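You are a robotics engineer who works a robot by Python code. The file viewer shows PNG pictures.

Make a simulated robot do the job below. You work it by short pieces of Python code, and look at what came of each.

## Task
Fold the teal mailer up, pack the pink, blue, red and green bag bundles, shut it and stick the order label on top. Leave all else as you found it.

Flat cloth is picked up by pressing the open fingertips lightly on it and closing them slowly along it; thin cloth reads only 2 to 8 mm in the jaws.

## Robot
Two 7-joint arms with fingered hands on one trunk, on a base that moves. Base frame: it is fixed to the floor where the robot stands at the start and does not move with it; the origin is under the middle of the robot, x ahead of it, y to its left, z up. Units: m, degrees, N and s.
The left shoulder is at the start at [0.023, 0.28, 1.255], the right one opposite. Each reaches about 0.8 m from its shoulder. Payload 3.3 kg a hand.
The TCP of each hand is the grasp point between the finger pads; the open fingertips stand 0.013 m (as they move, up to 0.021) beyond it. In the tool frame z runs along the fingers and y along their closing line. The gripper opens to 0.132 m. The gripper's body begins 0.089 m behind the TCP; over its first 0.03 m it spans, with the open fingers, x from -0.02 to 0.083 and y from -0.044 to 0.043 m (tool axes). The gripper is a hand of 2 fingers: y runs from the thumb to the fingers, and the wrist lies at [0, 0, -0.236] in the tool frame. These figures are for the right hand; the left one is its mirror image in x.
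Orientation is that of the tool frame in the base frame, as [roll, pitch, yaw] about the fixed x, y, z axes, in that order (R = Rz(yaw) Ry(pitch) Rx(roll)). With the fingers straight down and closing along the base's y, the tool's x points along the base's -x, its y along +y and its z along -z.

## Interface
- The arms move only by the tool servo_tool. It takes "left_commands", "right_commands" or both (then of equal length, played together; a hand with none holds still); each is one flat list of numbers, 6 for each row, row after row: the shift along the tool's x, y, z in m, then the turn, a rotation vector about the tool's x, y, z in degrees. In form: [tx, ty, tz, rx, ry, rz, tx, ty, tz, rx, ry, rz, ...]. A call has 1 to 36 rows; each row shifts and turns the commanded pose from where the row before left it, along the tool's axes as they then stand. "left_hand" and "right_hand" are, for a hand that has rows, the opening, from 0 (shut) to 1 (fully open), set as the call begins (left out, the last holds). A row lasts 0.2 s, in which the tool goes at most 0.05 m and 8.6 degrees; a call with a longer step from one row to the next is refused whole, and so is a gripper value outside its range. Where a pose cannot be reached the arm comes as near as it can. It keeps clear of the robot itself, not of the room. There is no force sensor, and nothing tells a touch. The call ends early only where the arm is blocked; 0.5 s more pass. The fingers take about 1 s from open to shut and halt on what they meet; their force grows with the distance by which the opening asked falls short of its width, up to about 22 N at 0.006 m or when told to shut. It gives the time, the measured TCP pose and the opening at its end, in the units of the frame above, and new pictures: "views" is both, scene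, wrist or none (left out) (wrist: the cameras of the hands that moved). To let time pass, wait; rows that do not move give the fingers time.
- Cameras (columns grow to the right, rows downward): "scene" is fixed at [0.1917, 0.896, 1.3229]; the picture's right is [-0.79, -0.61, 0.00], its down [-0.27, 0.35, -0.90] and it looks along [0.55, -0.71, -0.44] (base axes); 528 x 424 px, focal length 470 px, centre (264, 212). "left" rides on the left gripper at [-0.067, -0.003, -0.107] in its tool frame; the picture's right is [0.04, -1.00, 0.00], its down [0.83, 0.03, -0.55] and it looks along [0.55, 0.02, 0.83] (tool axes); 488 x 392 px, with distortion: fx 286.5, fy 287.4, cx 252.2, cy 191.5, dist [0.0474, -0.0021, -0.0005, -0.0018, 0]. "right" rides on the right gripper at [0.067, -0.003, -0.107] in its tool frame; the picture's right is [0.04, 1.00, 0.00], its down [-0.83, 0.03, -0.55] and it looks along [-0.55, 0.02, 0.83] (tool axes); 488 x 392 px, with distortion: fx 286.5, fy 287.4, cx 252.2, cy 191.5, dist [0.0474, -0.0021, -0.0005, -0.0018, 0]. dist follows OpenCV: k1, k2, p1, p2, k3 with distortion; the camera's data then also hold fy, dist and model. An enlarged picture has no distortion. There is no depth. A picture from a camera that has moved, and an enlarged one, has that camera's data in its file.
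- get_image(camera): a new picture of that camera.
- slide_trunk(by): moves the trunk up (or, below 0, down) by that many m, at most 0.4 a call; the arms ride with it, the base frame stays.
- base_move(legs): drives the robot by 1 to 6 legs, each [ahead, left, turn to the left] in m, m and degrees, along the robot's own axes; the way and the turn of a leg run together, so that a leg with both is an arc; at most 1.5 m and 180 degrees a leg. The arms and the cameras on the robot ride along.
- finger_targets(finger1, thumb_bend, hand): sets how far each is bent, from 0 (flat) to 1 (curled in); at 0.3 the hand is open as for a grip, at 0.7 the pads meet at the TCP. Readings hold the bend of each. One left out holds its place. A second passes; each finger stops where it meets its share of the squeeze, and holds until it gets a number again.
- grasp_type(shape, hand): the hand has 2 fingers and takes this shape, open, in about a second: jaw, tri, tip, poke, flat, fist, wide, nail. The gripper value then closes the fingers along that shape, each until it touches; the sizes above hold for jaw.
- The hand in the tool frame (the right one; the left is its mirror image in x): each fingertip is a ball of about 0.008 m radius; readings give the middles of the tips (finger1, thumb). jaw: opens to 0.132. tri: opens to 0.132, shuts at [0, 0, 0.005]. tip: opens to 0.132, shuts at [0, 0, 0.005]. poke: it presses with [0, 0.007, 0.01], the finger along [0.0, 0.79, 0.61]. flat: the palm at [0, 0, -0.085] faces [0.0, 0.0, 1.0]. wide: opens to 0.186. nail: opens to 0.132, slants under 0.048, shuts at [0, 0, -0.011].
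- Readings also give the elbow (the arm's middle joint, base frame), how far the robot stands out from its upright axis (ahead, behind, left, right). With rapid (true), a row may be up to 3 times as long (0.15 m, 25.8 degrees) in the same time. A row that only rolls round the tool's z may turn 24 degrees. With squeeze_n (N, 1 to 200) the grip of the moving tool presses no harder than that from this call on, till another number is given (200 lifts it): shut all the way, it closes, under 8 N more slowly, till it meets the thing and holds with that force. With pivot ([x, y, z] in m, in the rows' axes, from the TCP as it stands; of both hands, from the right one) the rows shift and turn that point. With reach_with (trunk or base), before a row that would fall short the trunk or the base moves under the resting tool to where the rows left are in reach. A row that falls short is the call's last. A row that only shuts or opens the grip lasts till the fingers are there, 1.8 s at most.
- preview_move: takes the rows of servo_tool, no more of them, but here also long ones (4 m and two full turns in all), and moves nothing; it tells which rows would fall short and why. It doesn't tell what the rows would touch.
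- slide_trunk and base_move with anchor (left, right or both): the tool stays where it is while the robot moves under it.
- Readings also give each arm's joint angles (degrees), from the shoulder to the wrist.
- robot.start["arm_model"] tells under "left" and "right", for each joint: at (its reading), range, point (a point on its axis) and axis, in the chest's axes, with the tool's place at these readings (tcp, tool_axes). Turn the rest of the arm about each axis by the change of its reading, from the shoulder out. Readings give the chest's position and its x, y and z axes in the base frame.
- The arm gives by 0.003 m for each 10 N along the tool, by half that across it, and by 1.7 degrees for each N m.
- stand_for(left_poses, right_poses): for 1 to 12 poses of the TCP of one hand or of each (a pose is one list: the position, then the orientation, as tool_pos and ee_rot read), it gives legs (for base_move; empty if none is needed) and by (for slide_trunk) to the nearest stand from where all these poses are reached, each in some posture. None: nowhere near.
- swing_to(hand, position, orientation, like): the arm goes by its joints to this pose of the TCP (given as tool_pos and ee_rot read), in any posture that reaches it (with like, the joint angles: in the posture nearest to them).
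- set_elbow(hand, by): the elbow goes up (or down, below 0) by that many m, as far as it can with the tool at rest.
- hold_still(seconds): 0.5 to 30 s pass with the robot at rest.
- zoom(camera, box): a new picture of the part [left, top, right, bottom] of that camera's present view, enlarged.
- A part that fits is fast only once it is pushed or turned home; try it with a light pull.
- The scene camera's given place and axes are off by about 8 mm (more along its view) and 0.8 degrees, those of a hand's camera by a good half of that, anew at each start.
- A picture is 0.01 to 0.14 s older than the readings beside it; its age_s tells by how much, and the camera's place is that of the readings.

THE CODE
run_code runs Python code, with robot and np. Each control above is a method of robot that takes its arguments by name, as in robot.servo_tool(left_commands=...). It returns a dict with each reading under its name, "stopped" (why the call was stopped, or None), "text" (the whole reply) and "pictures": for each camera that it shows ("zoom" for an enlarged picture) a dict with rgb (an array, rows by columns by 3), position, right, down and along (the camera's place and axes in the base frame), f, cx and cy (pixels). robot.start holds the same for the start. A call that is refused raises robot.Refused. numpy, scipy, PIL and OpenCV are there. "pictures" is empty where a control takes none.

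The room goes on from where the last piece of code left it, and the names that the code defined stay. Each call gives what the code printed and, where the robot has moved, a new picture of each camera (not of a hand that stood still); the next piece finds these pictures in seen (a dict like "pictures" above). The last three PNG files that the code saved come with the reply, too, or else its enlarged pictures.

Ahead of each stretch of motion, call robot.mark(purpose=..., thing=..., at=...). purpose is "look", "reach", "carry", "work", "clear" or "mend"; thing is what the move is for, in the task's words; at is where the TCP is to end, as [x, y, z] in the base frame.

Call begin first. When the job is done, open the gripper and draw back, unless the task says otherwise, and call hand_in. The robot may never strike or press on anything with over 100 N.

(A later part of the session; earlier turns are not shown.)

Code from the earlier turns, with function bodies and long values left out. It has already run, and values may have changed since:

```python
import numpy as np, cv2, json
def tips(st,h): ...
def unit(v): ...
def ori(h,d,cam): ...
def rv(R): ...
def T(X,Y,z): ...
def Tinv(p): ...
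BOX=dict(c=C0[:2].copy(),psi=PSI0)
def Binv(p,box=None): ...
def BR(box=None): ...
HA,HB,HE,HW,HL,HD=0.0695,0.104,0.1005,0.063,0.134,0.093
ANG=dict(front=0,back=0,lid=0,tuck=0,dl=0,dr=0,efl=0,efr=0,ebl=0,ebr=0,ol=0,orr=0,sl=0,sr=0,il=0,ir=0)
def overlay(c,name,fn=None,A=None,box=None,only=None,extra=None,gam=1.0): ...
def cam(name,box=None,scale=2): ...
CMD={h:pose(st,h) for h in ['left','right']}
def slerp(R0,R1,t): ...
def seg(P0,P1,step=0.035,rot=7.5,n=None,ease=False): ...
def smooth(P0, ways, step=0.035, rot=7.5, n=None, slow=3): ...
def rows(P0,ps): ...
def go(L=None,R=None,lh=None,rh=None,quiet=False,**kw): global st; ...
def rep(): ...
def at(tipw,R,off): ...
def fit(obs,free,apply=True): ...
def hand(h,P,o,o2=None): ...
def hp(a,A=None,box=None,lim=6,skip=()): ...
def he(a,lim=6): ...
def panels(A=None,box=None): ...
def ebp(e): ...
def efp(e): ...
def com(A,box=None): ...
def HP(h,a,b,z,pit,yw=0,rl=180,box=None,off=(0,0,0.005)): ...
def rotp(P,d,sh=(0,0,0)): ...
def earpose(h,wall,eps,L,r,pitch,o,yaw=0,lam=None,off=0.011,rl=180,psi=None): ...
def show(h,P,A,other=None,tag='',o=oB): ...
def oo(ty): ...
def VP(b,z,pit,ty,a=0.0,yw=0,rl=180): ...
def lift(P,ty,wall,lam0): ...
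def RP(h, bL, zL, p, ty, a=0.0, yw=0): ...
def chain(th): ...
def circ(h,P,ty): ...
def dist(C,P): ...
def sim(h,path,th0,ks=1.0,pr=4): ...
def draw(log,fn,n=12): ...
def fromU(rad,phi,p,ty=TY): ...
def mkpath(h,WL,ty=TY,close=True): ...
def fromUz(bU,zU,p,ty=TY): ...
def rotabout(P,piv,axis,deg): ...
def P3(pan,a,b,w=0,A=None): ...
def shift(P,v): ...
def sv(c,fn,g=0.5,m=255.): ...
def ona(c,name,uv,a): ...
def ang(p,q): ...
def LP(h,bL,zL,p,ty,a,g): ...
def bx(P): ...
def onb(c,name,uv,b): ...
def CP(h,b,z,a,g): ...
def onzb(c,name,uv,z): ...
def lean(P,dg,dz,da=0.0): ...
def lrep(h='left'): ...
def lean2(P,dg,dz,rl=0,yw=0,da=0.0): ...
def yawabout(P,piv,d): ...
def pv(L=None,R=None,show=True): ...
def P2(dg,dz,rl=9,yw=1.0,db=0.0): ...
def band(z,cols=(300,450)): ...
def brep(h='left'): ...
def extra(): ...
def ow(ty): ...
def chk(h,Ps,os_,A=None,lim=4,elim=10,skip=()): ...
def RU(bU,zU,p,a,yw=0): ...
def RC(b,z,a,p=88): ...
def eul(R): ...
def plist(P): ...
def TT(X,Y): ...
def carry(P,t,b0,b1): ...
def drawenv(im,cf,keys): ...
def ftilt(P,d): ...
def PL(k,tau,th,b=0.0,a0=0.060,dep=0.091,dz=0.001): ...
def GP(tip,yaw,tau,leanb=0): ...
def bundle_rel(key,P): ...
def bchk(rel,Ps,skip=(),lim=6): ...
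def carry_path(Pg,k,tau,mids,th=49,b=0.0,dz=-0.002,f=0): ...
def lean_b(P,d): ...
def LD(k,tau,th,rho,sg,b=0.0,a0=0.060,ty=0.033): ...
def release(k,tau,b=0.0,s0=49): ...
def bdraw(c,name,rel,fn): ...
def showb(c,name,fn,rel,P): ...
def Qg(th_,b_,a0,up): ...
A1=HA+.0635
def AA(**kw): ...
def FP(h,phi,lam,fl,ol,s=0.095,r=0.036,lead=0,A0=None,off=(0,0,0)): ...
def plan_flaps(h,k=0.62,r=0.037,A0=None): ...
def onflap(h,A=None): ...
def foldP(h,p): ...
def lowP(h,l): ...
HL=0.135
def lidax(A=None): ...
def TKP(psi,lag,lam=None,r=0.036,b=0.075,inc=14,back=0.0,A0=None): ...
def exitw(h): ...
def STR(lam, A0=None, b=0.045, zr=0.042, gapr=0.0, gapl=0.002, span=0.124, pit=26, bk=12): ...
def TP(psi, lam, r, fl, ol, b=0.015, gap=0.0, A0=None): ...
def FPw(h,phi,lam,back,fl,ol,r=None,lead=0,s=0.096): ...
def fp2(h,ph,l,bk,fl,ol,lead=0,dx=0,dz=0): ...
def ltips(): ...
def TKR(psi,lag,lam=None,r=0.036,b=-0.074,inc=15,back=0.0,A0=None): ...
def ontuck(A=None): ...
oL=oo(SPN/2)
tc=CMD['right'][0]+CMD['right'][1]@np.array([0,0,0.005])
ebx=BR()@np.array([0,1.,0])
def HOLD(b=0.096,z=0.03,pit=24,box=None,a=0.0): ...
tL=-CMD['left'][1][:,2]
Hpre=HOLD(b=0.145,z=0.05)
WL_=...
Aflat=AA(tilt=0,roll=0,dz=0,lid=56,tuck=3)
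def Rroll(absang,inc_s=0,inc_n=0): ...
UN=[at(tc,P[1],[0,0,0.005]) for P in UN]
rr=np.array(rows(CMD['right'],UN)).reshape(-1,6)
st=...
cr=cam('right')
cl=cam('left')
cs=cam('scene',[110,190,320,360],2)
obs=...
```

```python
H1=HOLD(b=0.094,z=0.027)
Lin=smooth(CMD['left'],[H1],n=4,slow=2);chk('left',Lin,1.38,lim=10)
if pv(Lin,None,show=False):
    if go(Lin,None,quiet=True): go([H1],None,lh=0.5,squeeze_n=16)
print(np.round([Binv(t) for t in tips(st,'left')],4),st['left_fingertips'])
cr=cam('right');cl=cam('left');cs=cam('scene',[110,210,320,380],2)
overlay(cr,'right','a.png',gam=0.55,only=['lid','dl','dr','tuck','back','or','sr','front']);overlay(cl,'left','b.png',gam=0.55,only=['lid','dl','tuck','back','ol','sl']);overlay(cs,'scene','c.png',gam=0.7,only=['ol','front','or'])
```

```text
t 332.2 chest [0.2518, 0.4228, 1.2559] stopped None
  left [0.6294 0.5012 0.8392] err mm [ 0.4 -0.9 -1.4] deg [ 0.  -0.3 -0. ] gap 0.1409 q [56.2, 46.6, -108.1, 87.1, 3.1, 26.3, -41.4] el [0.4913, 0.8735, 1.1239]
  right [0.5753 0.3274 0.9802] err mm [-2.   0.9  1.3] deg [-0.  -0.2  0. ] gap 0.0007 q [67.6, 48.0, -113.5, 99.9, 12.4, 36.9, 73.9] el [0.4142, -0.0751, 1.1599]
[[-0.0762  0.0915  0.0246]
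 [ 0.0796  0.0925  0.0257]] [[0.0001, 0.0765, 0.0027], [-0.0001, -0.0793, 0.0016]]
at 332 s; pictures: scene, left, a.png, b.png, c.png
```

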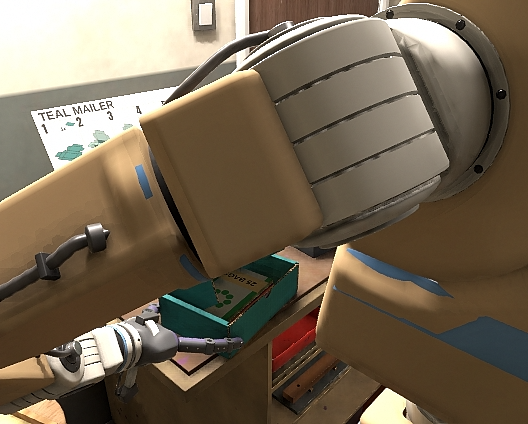

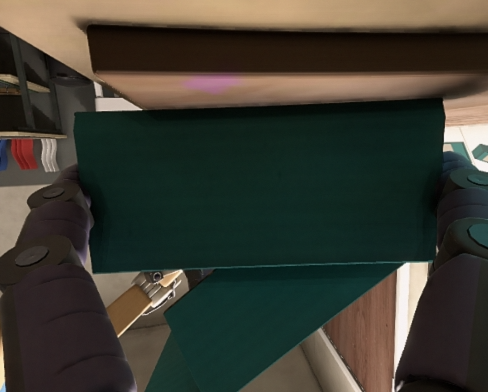

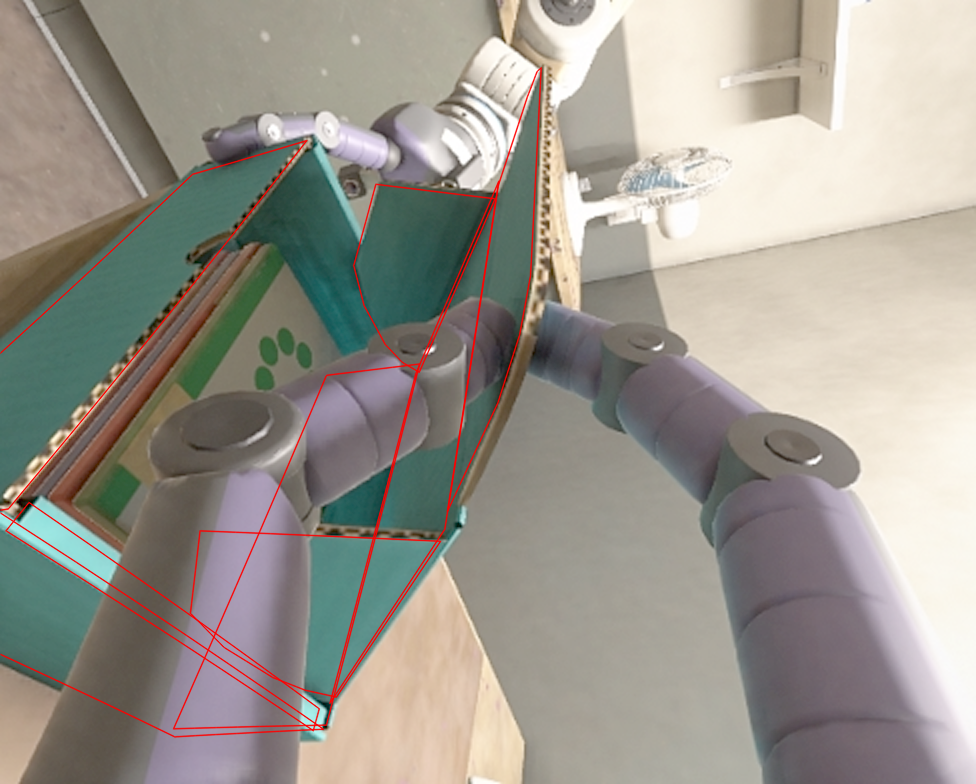

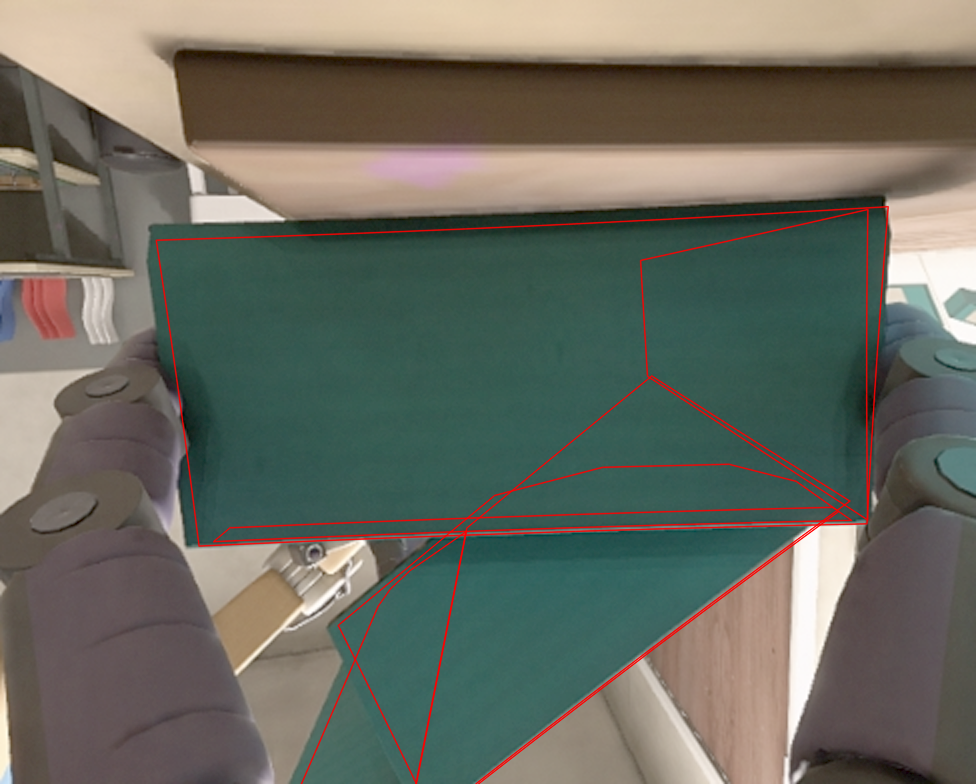

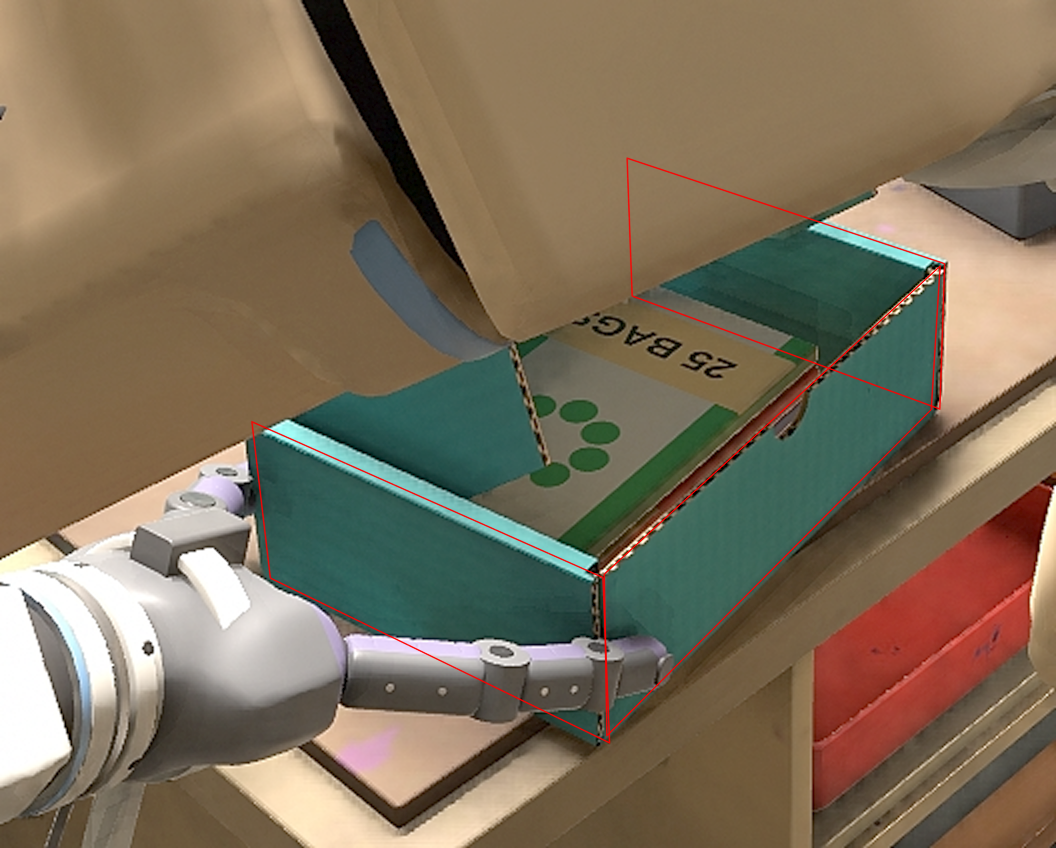

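```python
BOX['c']=BOX['c']+np.array([0.0008,0]);ANG.update(front=90.3,back=87,dl=88,dr=88)
def TK2(lam,psi,lag,r=0.0405,b=-0.071,tv=(-0.30,-0.94,0.14),back=0.0,dn=0.0):
    A=AA(lid=lam,tuck=psi);M=panels(A)['tuck'][0];tc=(M@[A1+HL+r,b,-0.0015-dn,1])[:3]
    a=np.radians(lam+A['back']-90+psi+lag);u=BR()@np.array([-np.sin(a),0,np.cos(a)]);t=unit(BR()@np.array(tv))
    return at(tc+back*t,ori('right',-t,u),[0,0,0.005])
P=TK2(55,4.8,15.5);print(np.round((P[0]-CMD['right'][0])*1000,1),np.round(np.degrees(rv(CMD['right'][1].T@P[1])),1))
SEQ=[(57,7,17),(61,9,18),(66,11,18),(71,13,18),(76,14,18),(81,15,17),(84.5,15,17),(86,15,17),(84,18,19),(80,24,22),(75,32,24),(70,42,25),(66,52,25),(62,62,25),(59,71,24),(57.5,77,23),(57,80,22)]
TF=[TK2(*x) for x in SEQ]
for x,P in zip(SEQ,TF):
    a=hand('right',P,0.0);r=hp(a,AA(lid=x[0],tuck=x[1]),lim=12,skip=('tuck',))+he(a,lim=20)
    print(x,r)
rr=np.array(rows(CMD['right'],TF)).reshape(-1,6);print(np.round(np.linalg.norm(rr[:,3:],axis=1),1),np.round(np.linalg.norm(rr[:,:3],axis=1)*1000))
print(pv(None,TF))
```

```text
[-1.7 -0.2  2.2] [-0.6 -8.7 -0. ]
(57, 7, 17) []
(61, 9, 18) []
(66, 11, 18) []
(71, 13, 18) []
(76, 14, 18) []
(81, 15, 17) []
(84.5, 15, 17) []
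(86, 15, 17) []
(84, 18, 19) []
(80, 24, 22) []
(75, 32, 24) []
(70, 42, 25) []
(66, 52, 25) []
(62, 62, 25) []
(59, 71, 24) [('dr', 'th l1', 10)]
(57.5, 77, 23) [('dr', 'th l1', 7)]
(57, 80, 22) [('dr', 'th l1', 5)]
[10.6  7.3  7.3  7.2  6.1  5.   3.5  1.5  3.   4.9  4.8  5.8  5.7  5.7  4.7  3.3  1.4] [ 7. 14. 17. 17. 16. 16. 11.  5.  4.  8. 10.  9.  7.  8.  7.  4.  2.]
17 rows | ['every row is in reach']
True
at 332 s; pictures: scene
```

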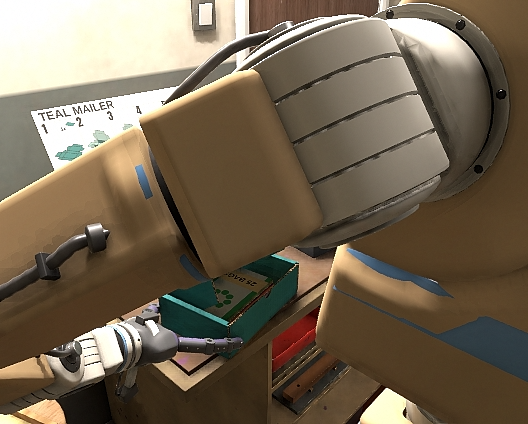

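```python
oR=np.array([0.0017,0,-0.0015])
TF=[shift(TK2(*x),oR) for x in SEQ]
TF=seg(CMD['right'],TF[0],n=2)+TF[1:]
robot.mark(purpose='work',thing='mailer lid and tuck flap',at=[float(x) for x in TF[-1][0]])
if pv(None,TF,show=False): go(None,TF[:9])
Am=AA(lid=86,tuck=15);print(ontuck(Am),st['left_fingertips'])
cr=cam('right');cl=cam('left');cs=cam('scene',[110,210,320,380],2)
overlay(cr,'right','a.png',A=Am,gam=0.55,only=['lid','dl','dr','tuck','back','or','sr','front']);overlay(cl,'left','b.png',A=Am,gam=0.55,only=['lid','dl','tuck','back','ol','sl']);overlay(cs,'scene','c.png',A=Am,gam=0.7,only=['ol','front','or','lid','tuck'])
```

```text
t 334.5 chest [0.2535, 0.4213, 1.2548] stopped None
  left [0.6301 0.5032 0.8402] err mm [ 1.1  1.1 -0.4] deg [ 0.  -0.2  0.1] gap 0.1288 q [56.3, 46.9, -108.0, 87.6, 3.2, 25.9, -41.2] el [0.4925, 0.8743, 1.1245]
  right [0.542  0.3236 0.8858] err mm [-1.6  0.3  0.7] deg [ 0.4 -0.1  0.2] gap 0.0001 q [54.9, 44.3, -122.1, 94.2, 28.2, 30.5, 22.5] el [0.3967, -0.0572, 1.1127]
[[ 42.1 -69.2  -4.8]
 [ 38.5 -73.9   8.1]] [[-0.0001, 0.0755, 0.0041], [-0.0002, -0.0778, 0.0021]]
at 335 s; pictures: scene, right, left, a.png, b.png, c.png
```

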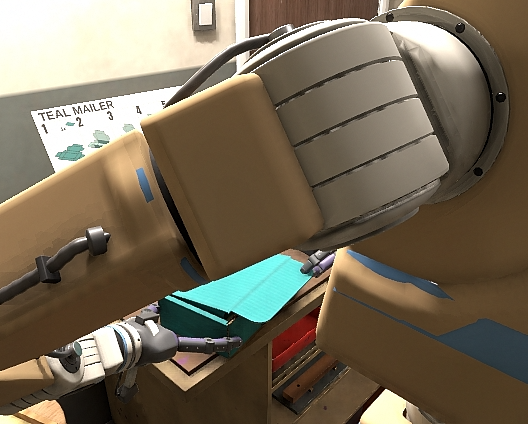

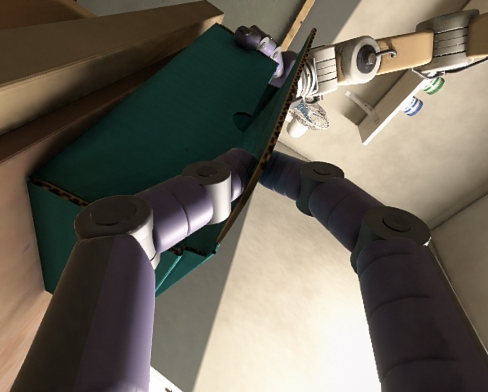

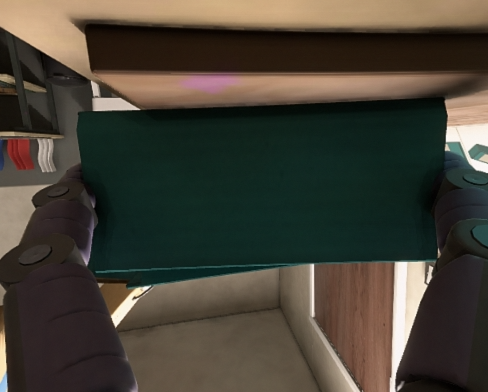

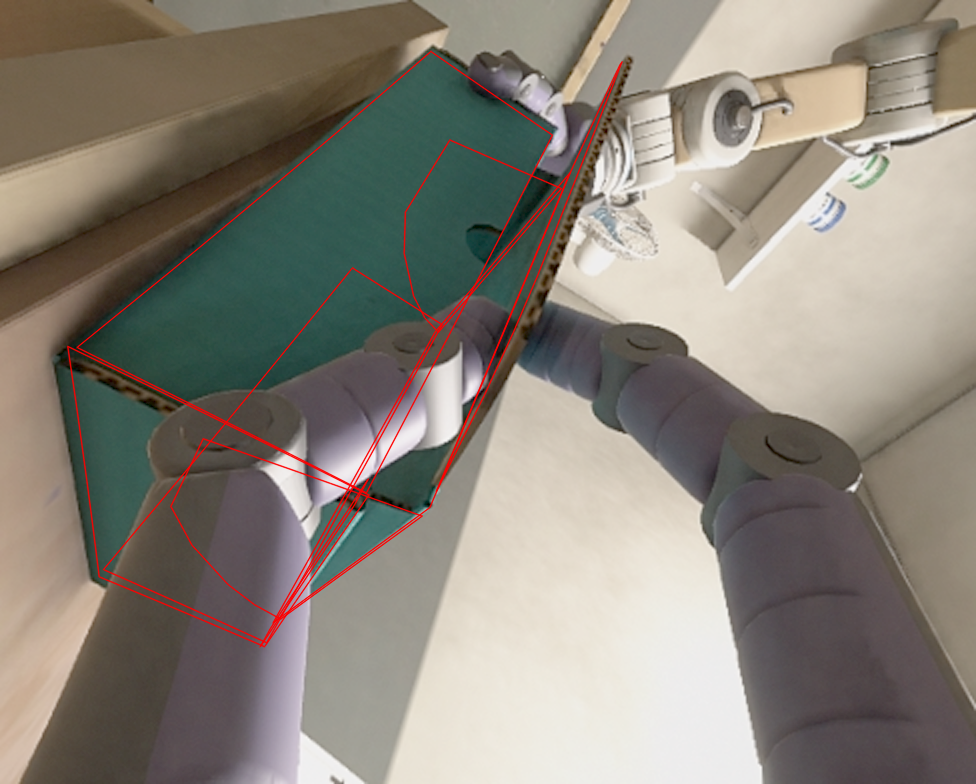

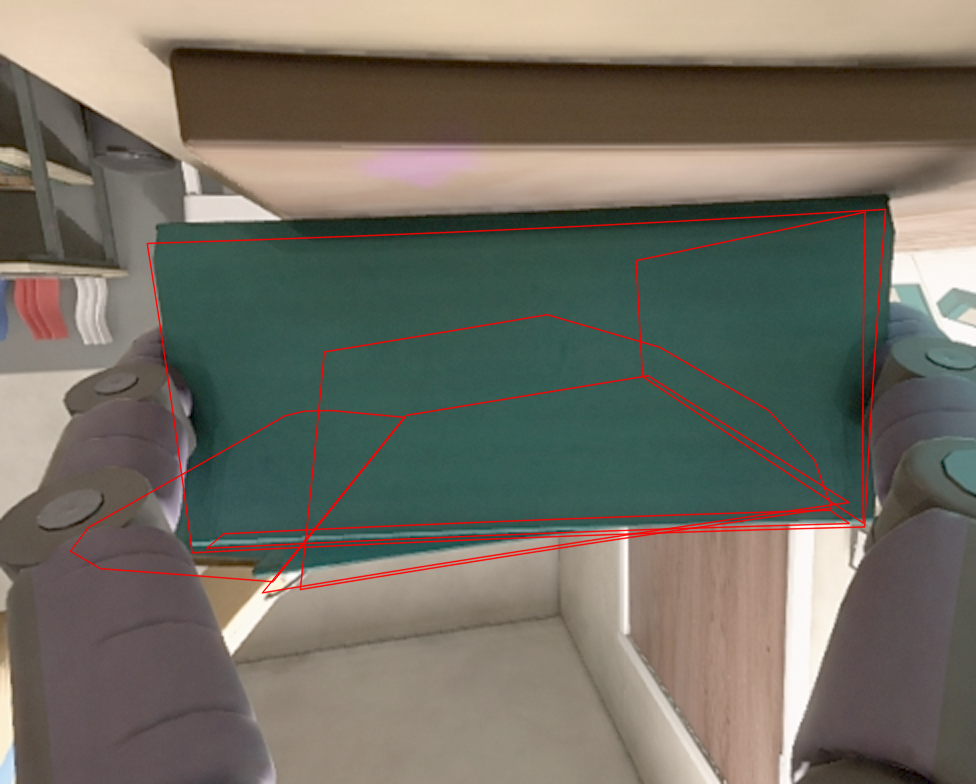

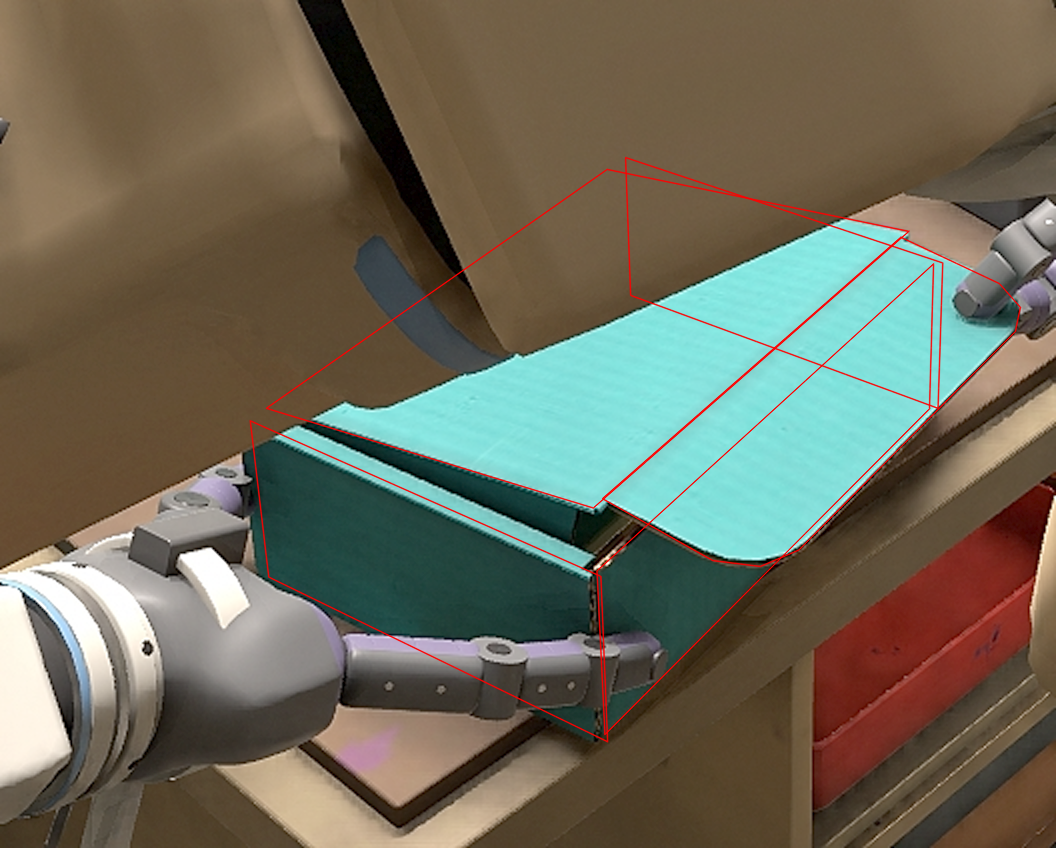

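```python
if pv(None,TF[9:],show=False): go(None,TF[9:])
Am=AA(lid=57,tuck=80);print(ontuck(Am),st['left_fingertips'])
cr=cam('right');cl=cam('left');cs=cam('scene',[110,210,320,380],2)
overlay(cr,'right','a.png',A=Am,gam=0.55,only=['lid','dl','dr','tuck','back','or','sr','front']);overlay(cl,'left','b.png',A=Am,gam=0.55,only=['lid','dl','tuck','back','ol','sl']);overlay(cs,'scene','c.png',A=Am,gam=0.7,only=['ol','front','or','lid','tuck'])
```

```text
t 336.8 chest [0.2536, 0.4223, 1.2575] stopped None
  left [0.6313 0.5029 0.8405] err mm [ 2.3  0.8 -0.1] deg [-0.1 -0.3  0.7] gap 0.1287 q [56.0, 46.7, -107.9, 87.4, 3.5, 25.7, -41.2] el [0.4909, 0.8756, 1.1243]
  right [0.5782 0.3278 0.9274] err mm [-1.   1.4  1.9] deg [0.6 0.2 0.5] gap 0.0001 q [63.5, 44.1, -123.4, 96.6, 27.0, 28.8, -10.2] el [0.4151, -0.0622, 1.1421]
[[ 43.  -67.3  -5.9]
 [ 36.7 -71.9   8. ]] [[-0.0001, 0.0739, 0.0045], [0.0, -0.0791, 0.0021]]
at 337 s; pictures: scene, right, a.png, b.png, c.png
```

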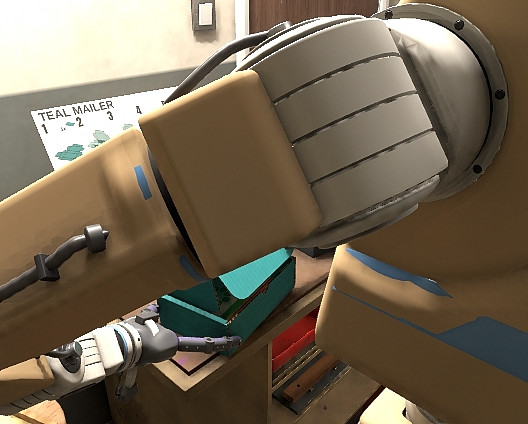

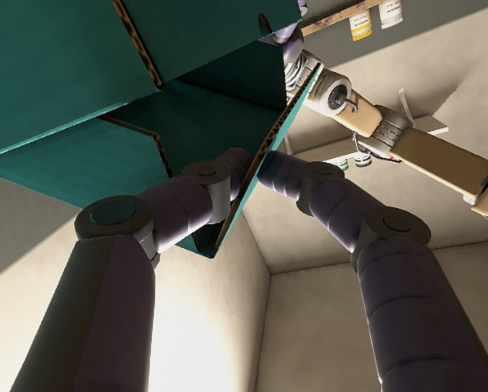

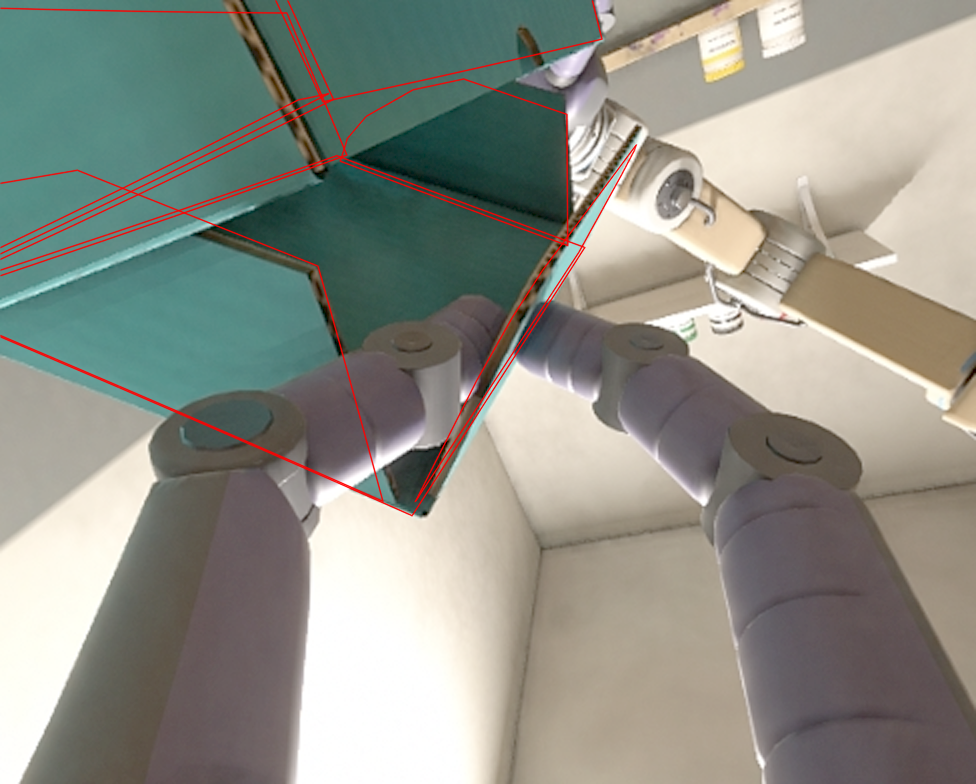

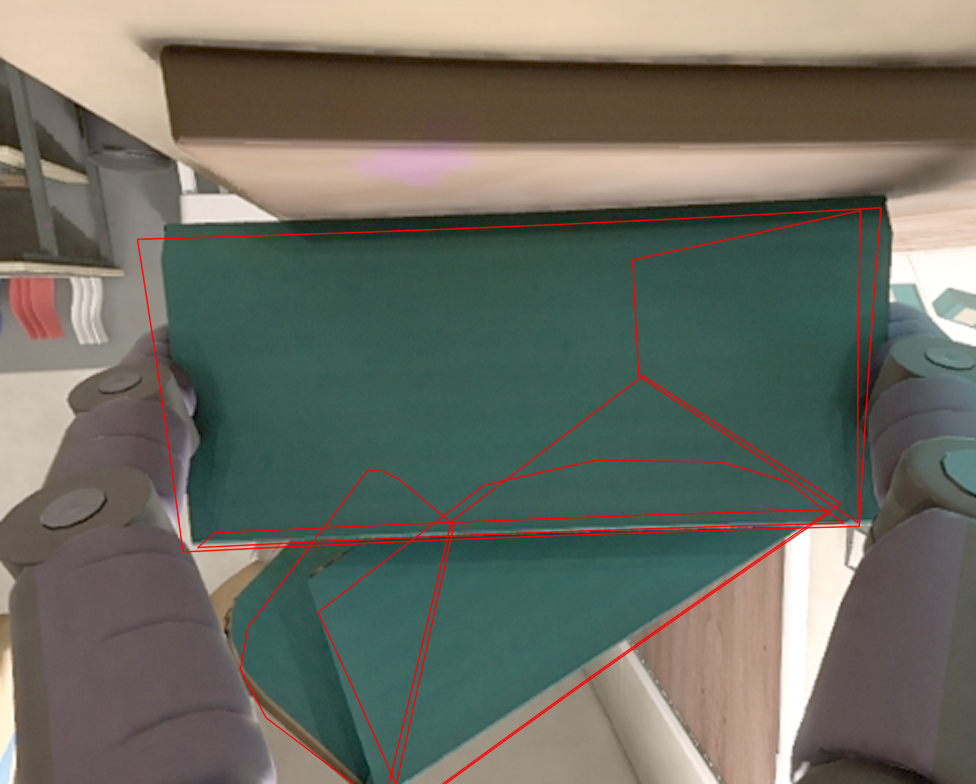

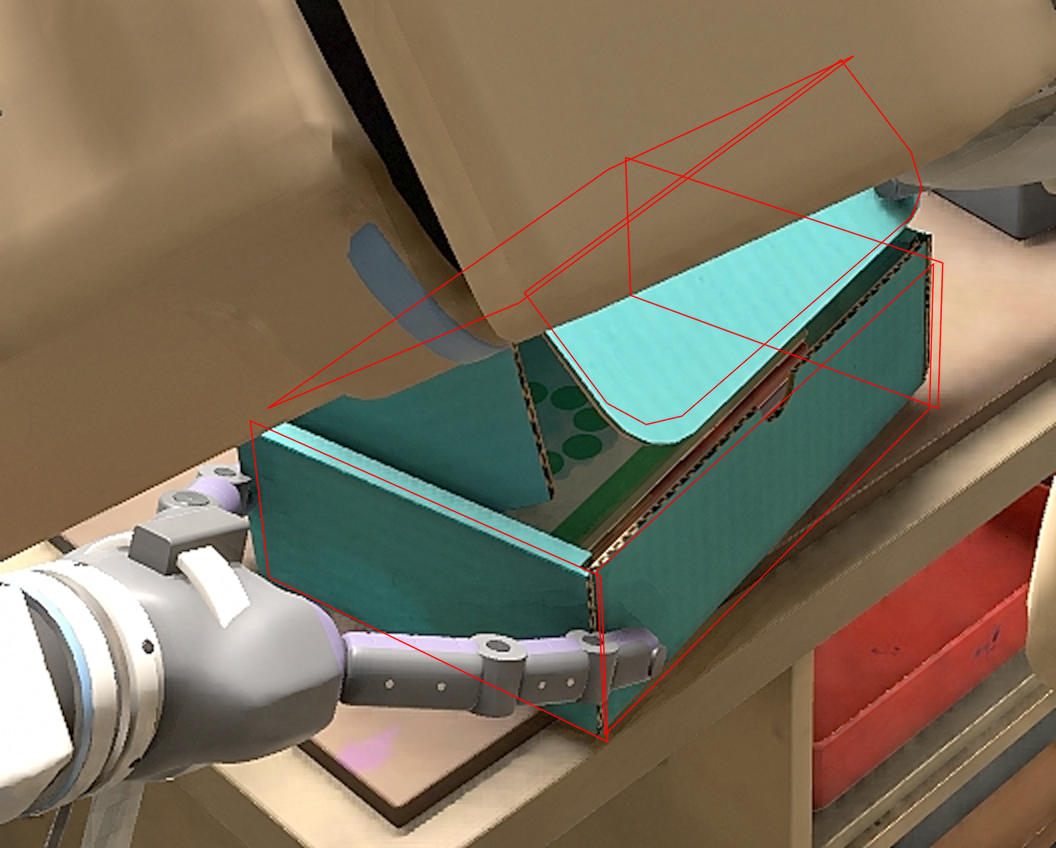

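```python
obs=[('left',cl,(165,226),'ol',(-0.0705,HB,-0.003)),('left',cl,(885,197),'ol',(0.0705,HB,-0.003)),('left',cl,(192,541),'ol',(-0.0705,0.1675,-0.003)),('left',cl,(875,518),'ol',(0.0705,0.1675,-0.003)),('left',cl,(310,577),'dl',(0.242,0.147,-0.003)),
('right',cr,(423,514),'lid',(A1+HL,-HD,-0.0015)),('right',cr,(320,176),'or',(-0.0705,-0.1675,-0.0015)),('right',cr,(313,272),'dr',(0.242,-0.147,-0.0015)),('right',cr,(603,40),'front',(-HA-HW,HE,-0.003)),('right',cr,(641,128),'tuck',(A1+HL+0.057,0.070,-0.0015)),
('scene',cs,(266,578),'ol',(0.0705,HB,-0.003)),('scene',cs,(586,566),'ol',(-0.0705,0.1675,-0.003)),('scene',cs,(596,568),'front',(-HA-HW,HE,-0.0015)),('scene',cs,(921,239),'front',(-HA-HW,-HE,-0.0015)),('scene',cs,(922,386),'front',(-HA,-HE,-0.003)),('scene',cs,(551,498),'dl',(0.242,0.147,-0.0015)),('scene',cs,(692,436),'tuck',(A1+HL+0.057,0.068,-0.0015))]
ANG.update(lid=60,tuck=72,roll=-0.5,tilt=-0.2)
fit(obs,['x','y','psi','lid','tuck','roll','tilt','dz','back'])
print(ontuck())
for a,b in [(-0.071,0.106),(-0.071,-0.106),(0.071,0.106),(0.071,-0.106),(0,0)]: print(np.round(Tinv(P3('base',a,b,-0.003)),4))
overlay(cr,'right','a.png',gam=0.55,only=['lid','dl','dr','tuck','back','or','sr','front']);overlay(cs,'scene','c.png',gam=0.7,only=['ol','front','or','lid','tuck'])
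```

```text
delta {'x': np.float64(4.0), 'y': np.float64(-4.2), 'psi': np.float64(0.4), 'lid': np.float64(-2.1), 'tuck': np.float64(6.0), 'roll': np.float64(-2.0), 'tilt': np.float64(0.6), 'dz': np.float64(-2.2), 'back': np.float64(2.4)} res mm [-1.6  1.5  2.3 -0.4  1.   1.4  1.8  0.2  0.6  1.6 -0.1  0.7  0.3  0.1 -1.4  0.6 -1.8 -1.7  0.2 -1.3 -0.3 -0.1  1.2  3.6  0.1 -0.   2.9  0.7  4.3
 -0.6  1.1  0.5  0.4 -0.3]
{'c': array([0.6418, 0.4034]), 'psi': np.float64(5.23202725837862)} [ 0.0655 -0.1517  0.    ] {'front': 90.3, 'back': 89.4, 'lid': 57.9, 'tuck': 78.0, 'dl': 88.0, 'dr': 88.0, 'efl': 90.0, 'efr': 90.0, 'ebl': 90.0, 'ebr': 90.0, 'ol': 90.1, 'orr': 90.3, 'sl': 90.0, 'sr': 90.0, 'il': 90.0, 'ir': 90.0, 'tilt': 0.4, 'roll': -2.5, 'dz': -2.2}
[[ 41.  -67.4  -5.4]
 [ 35.1 -71.9   8.7]]
[-0.0241 -0.0609  0.8088]
[ 0.0157 -0.2689  0.8181]
[ 0.1153 -0.0342  0.8079]
[ 0.1552 -0.2422  0.8172]
[ 0.0655 -0.1516  0.813 ]
at 337 s; pictures: a.png, c.png
```

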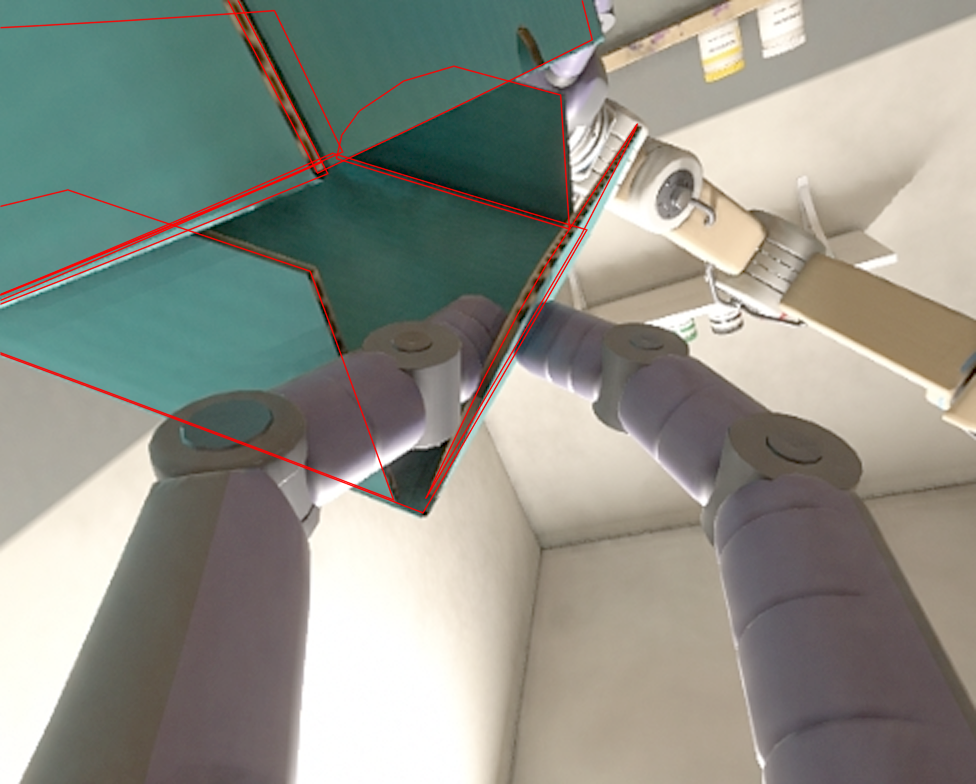

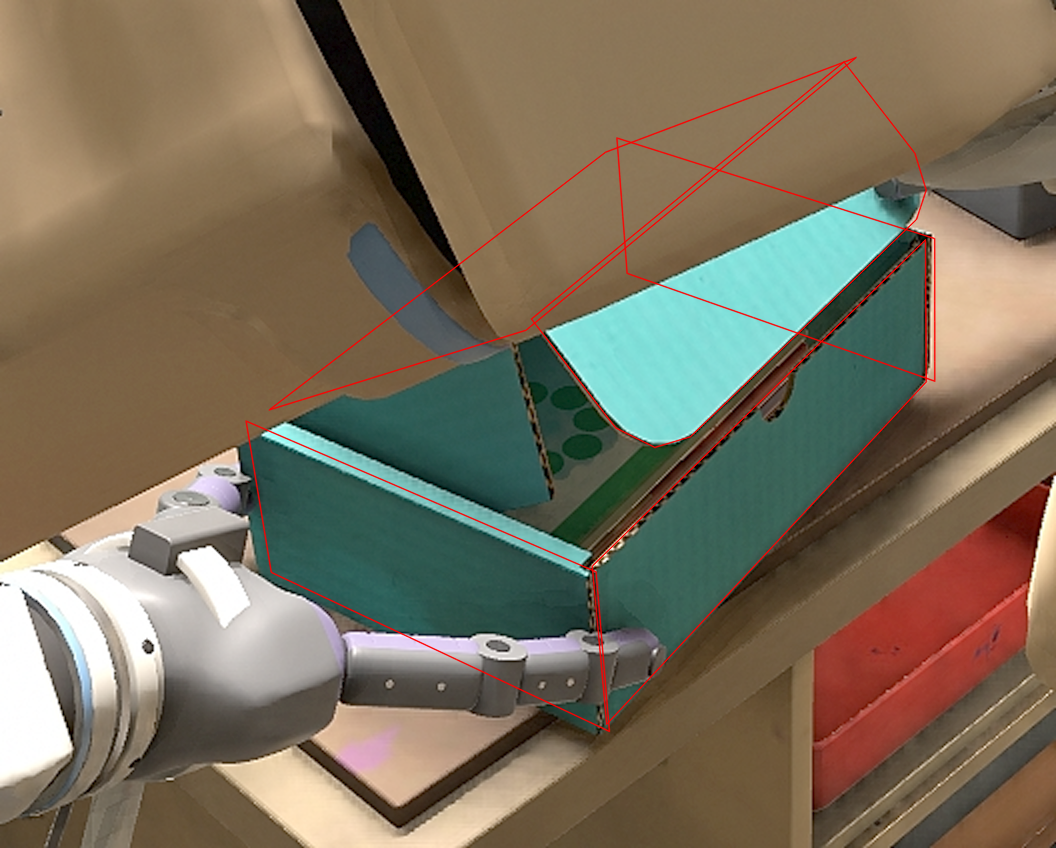

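```python
robot.mark(purpose='clear',thing='tuck flap of the mailer lid',at=[float(x) for x in CMD['right'][0]])
print(st['right_bend'])
st=robot.finger_targets(finger1=0.48,hand='right');rep();print(st['right_bend'],st['right_fingertips'])
cr=cam('right');cl=cam('left');cs=cam('scene',[110,210,320,380],2)
sv(cr,'a.png',0.55);sv(cl,'b.png',0.55);sv(cs,'c.png',0.7)
```

```text
[0.71, 0.7]
t 338.9 chest [0.2535, 0.4225, 1.2575] stopped None
  left [0.6312 0.5028 0.8406] err mm [ 2.2  0.7 -0. ] deg [ 0.  -0.4  0.3] gap 0.1296 q [56.1, 46.7, -108.0, 87.3, 3.3, 25.8, -41.3] el [0.4909, 0.8756, 1.1243]
  right [0.5775 0.3263 0.9275] err mm [-1.7 -0.1  2. ] deg [0.2 0.1 0.4] gap 0.0376 q [63.8, 44.4, -123.6, 97.0, 26.8, 28.6, -10.7] el [0.4147, -0.0641, 1.1403]
[0.49, 0.69] [[-0.0007, 0.0428, 0.0059], [0.0001, -0.0086, 0.0055]]
at 339 s; pictures: scene, right, a.png, b.png, c.png
```

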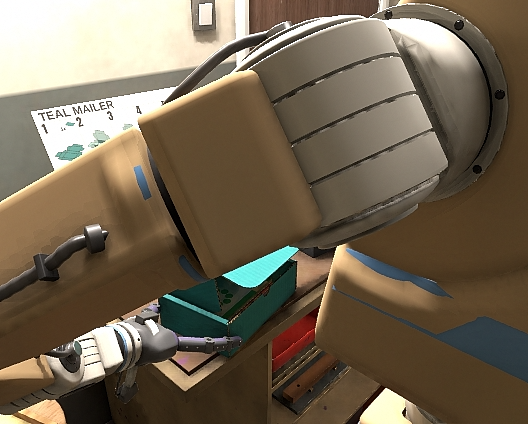

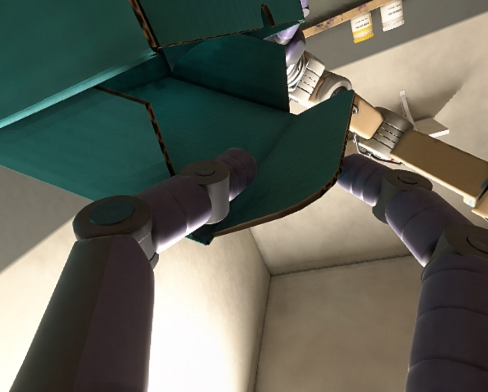

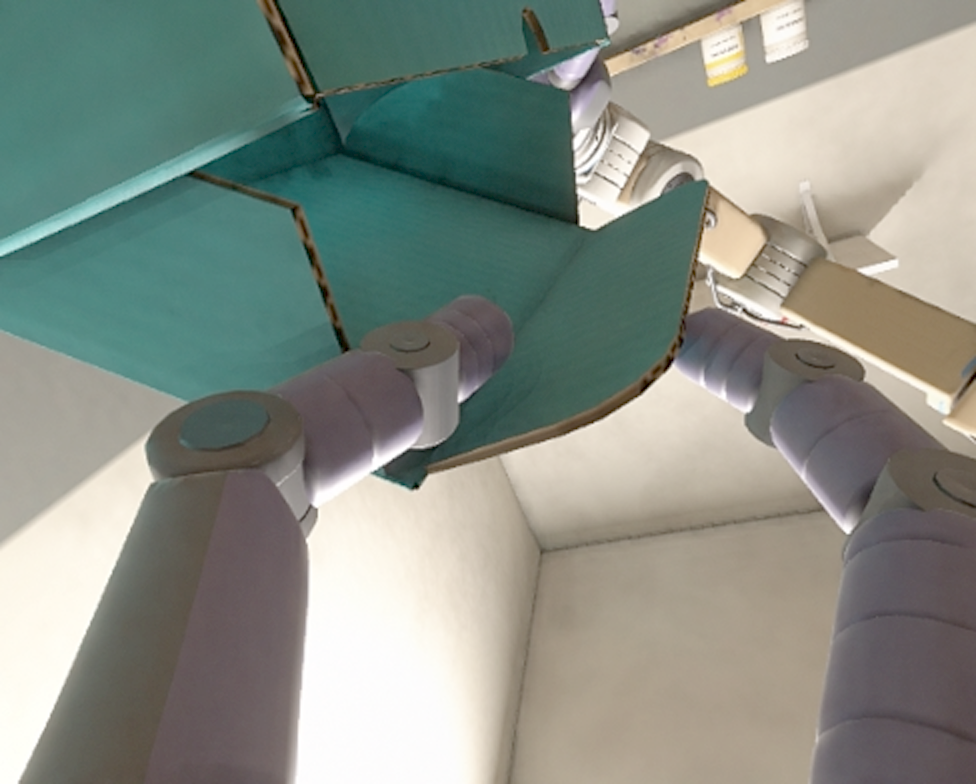

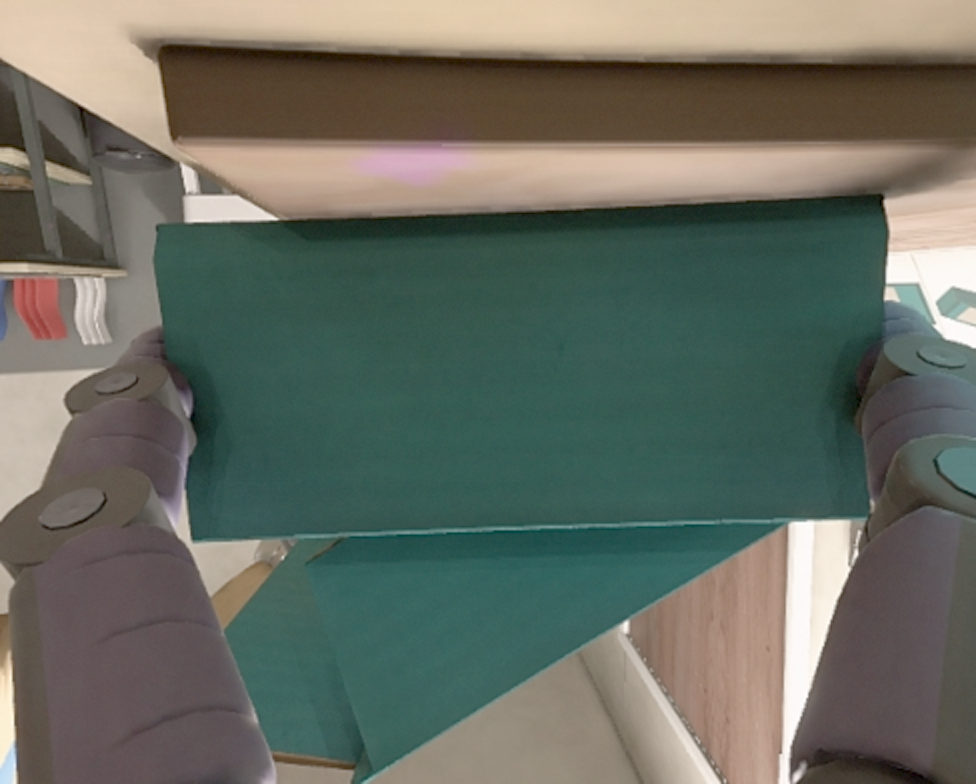

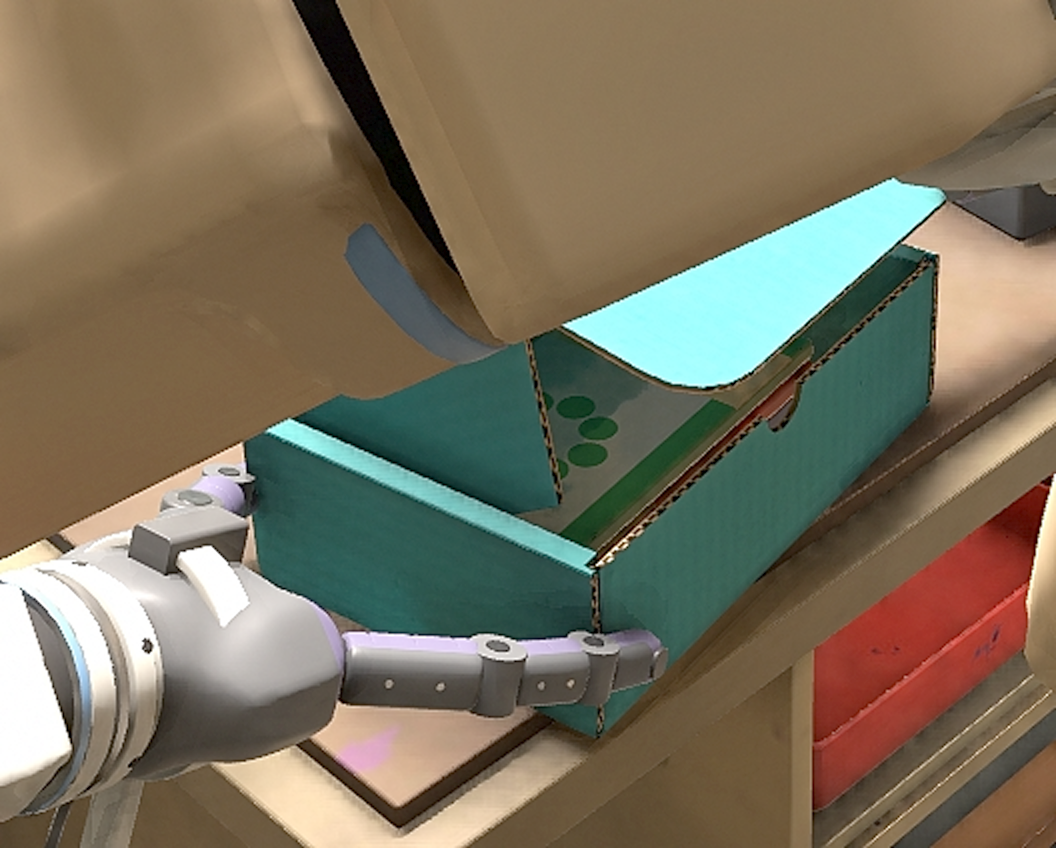

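```python
obs=[('left',cl,(156,226),'ol',(-0.0705,HB,-0.003)),('left',cl,(882,196),'ol',(0.0705,HB,-0.003)),('left',cl,(192,539),'ol',(-0.0705,0.1675,-0.003)),('left',cl,(867,516),'ol',(0.0705,0.1675,-0.003)),('left',cl,(307,565),'dl',(0.242,0.147,-0.003)),
('right',cr,(415,486),'lid',(A1+HL,-HD,-0.0015)),('right',cr,(308,97),'or',(-0.0705,-0.1675,-0.0015)),('right',cr,(297,209),'dr',(0.242,-0.147,-0.0015)),('right',cr,(608,42),'front',(-HA-HW,HE,-0.003)),('right',cr,(707,183),'tuck',(A1+HL+0.057,0.070,-0.0015)),
('scene',cs,(266,578),'ol',(0.0705,HB,-0.003)),('scene',cs,(590,572),'ol',(-0.0705,0.1675,-0.003)),('scene',cs,(598,568),'front',(-HA-HW,HE,-0.0015)),('scene',cs,(928,262),'front',(-HA-HW,-HE,-0.0015)),('scene',cs,(928,402),'front',(-HA,-HE,-0.003)),('scene',cs,(558,504),'dl',(0.242,0.147,-0.0015)),('scene',cs,(738,381),'tuck',(A1+HL+0.057,0.068,-0.0015))]
ANG.update(lid=58,tuck=45,roll=0,tilt=0,dz=0)
fit(obs,['x','y','psi','lid','tuck','back','front'])
print(ontuck())
B0=dict(c=BOX['c'].copy(),psi=BOX['psi'])
B1=dict(c=T(0.088,-0.155,0)[:2] if callable(T) else None,psi=-3.0);print(B1)
```

```text
delta {'x': np.float64(-2.6), 'y': np.float64(2.4), 'psi': np.float64(-0.3), 'lid': np.float64(1.2), 'tuck': np.float64(-2.4), 'back': np.float64(-0.2), 'front': np.float64(0.9)} res mm [-1.1  4.8  2.5  3.7  1.   4.5  1.1  3.6  0.9  3.8 -0.2  0.1  0.7  0.5 -1.4  0.1 -2.8 -0.4 -0.  -0.7 -0.8 -0.1  1.7  1.5  0.4 -0.4  2.4 -0.4  3.1
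  2.1  1.3  0.3  3.6 -0.8]
{'c': array([0.6392, 0.4058]), 'psi': np.float64(4.917005002046879)} [ 0.0627 -0.1495  0.    ] {'front': 91.2, 'back': 89.2, 'lid': 59.2, 'tuck': 42.6, 'dl': 88.0, 'dr': 88.0, 'efl': 90.0, 'efr': 90.0, 'ebl': 90.0, 'ebr': 90.0, 'ol': 90.1, 'orr': 90.3, 'sl': 90.0, 'sr': 90.0, 'il': 90.0, 'ir': 90.0}
[[ 57.8 -54.4  -9.3]
 [ 18.6 -71.5  19.2]]
{'c': array([0.6639, 0.3979]), 'psi': -3.0}
at 339 s; pictures: none, as the robot has not moved
```

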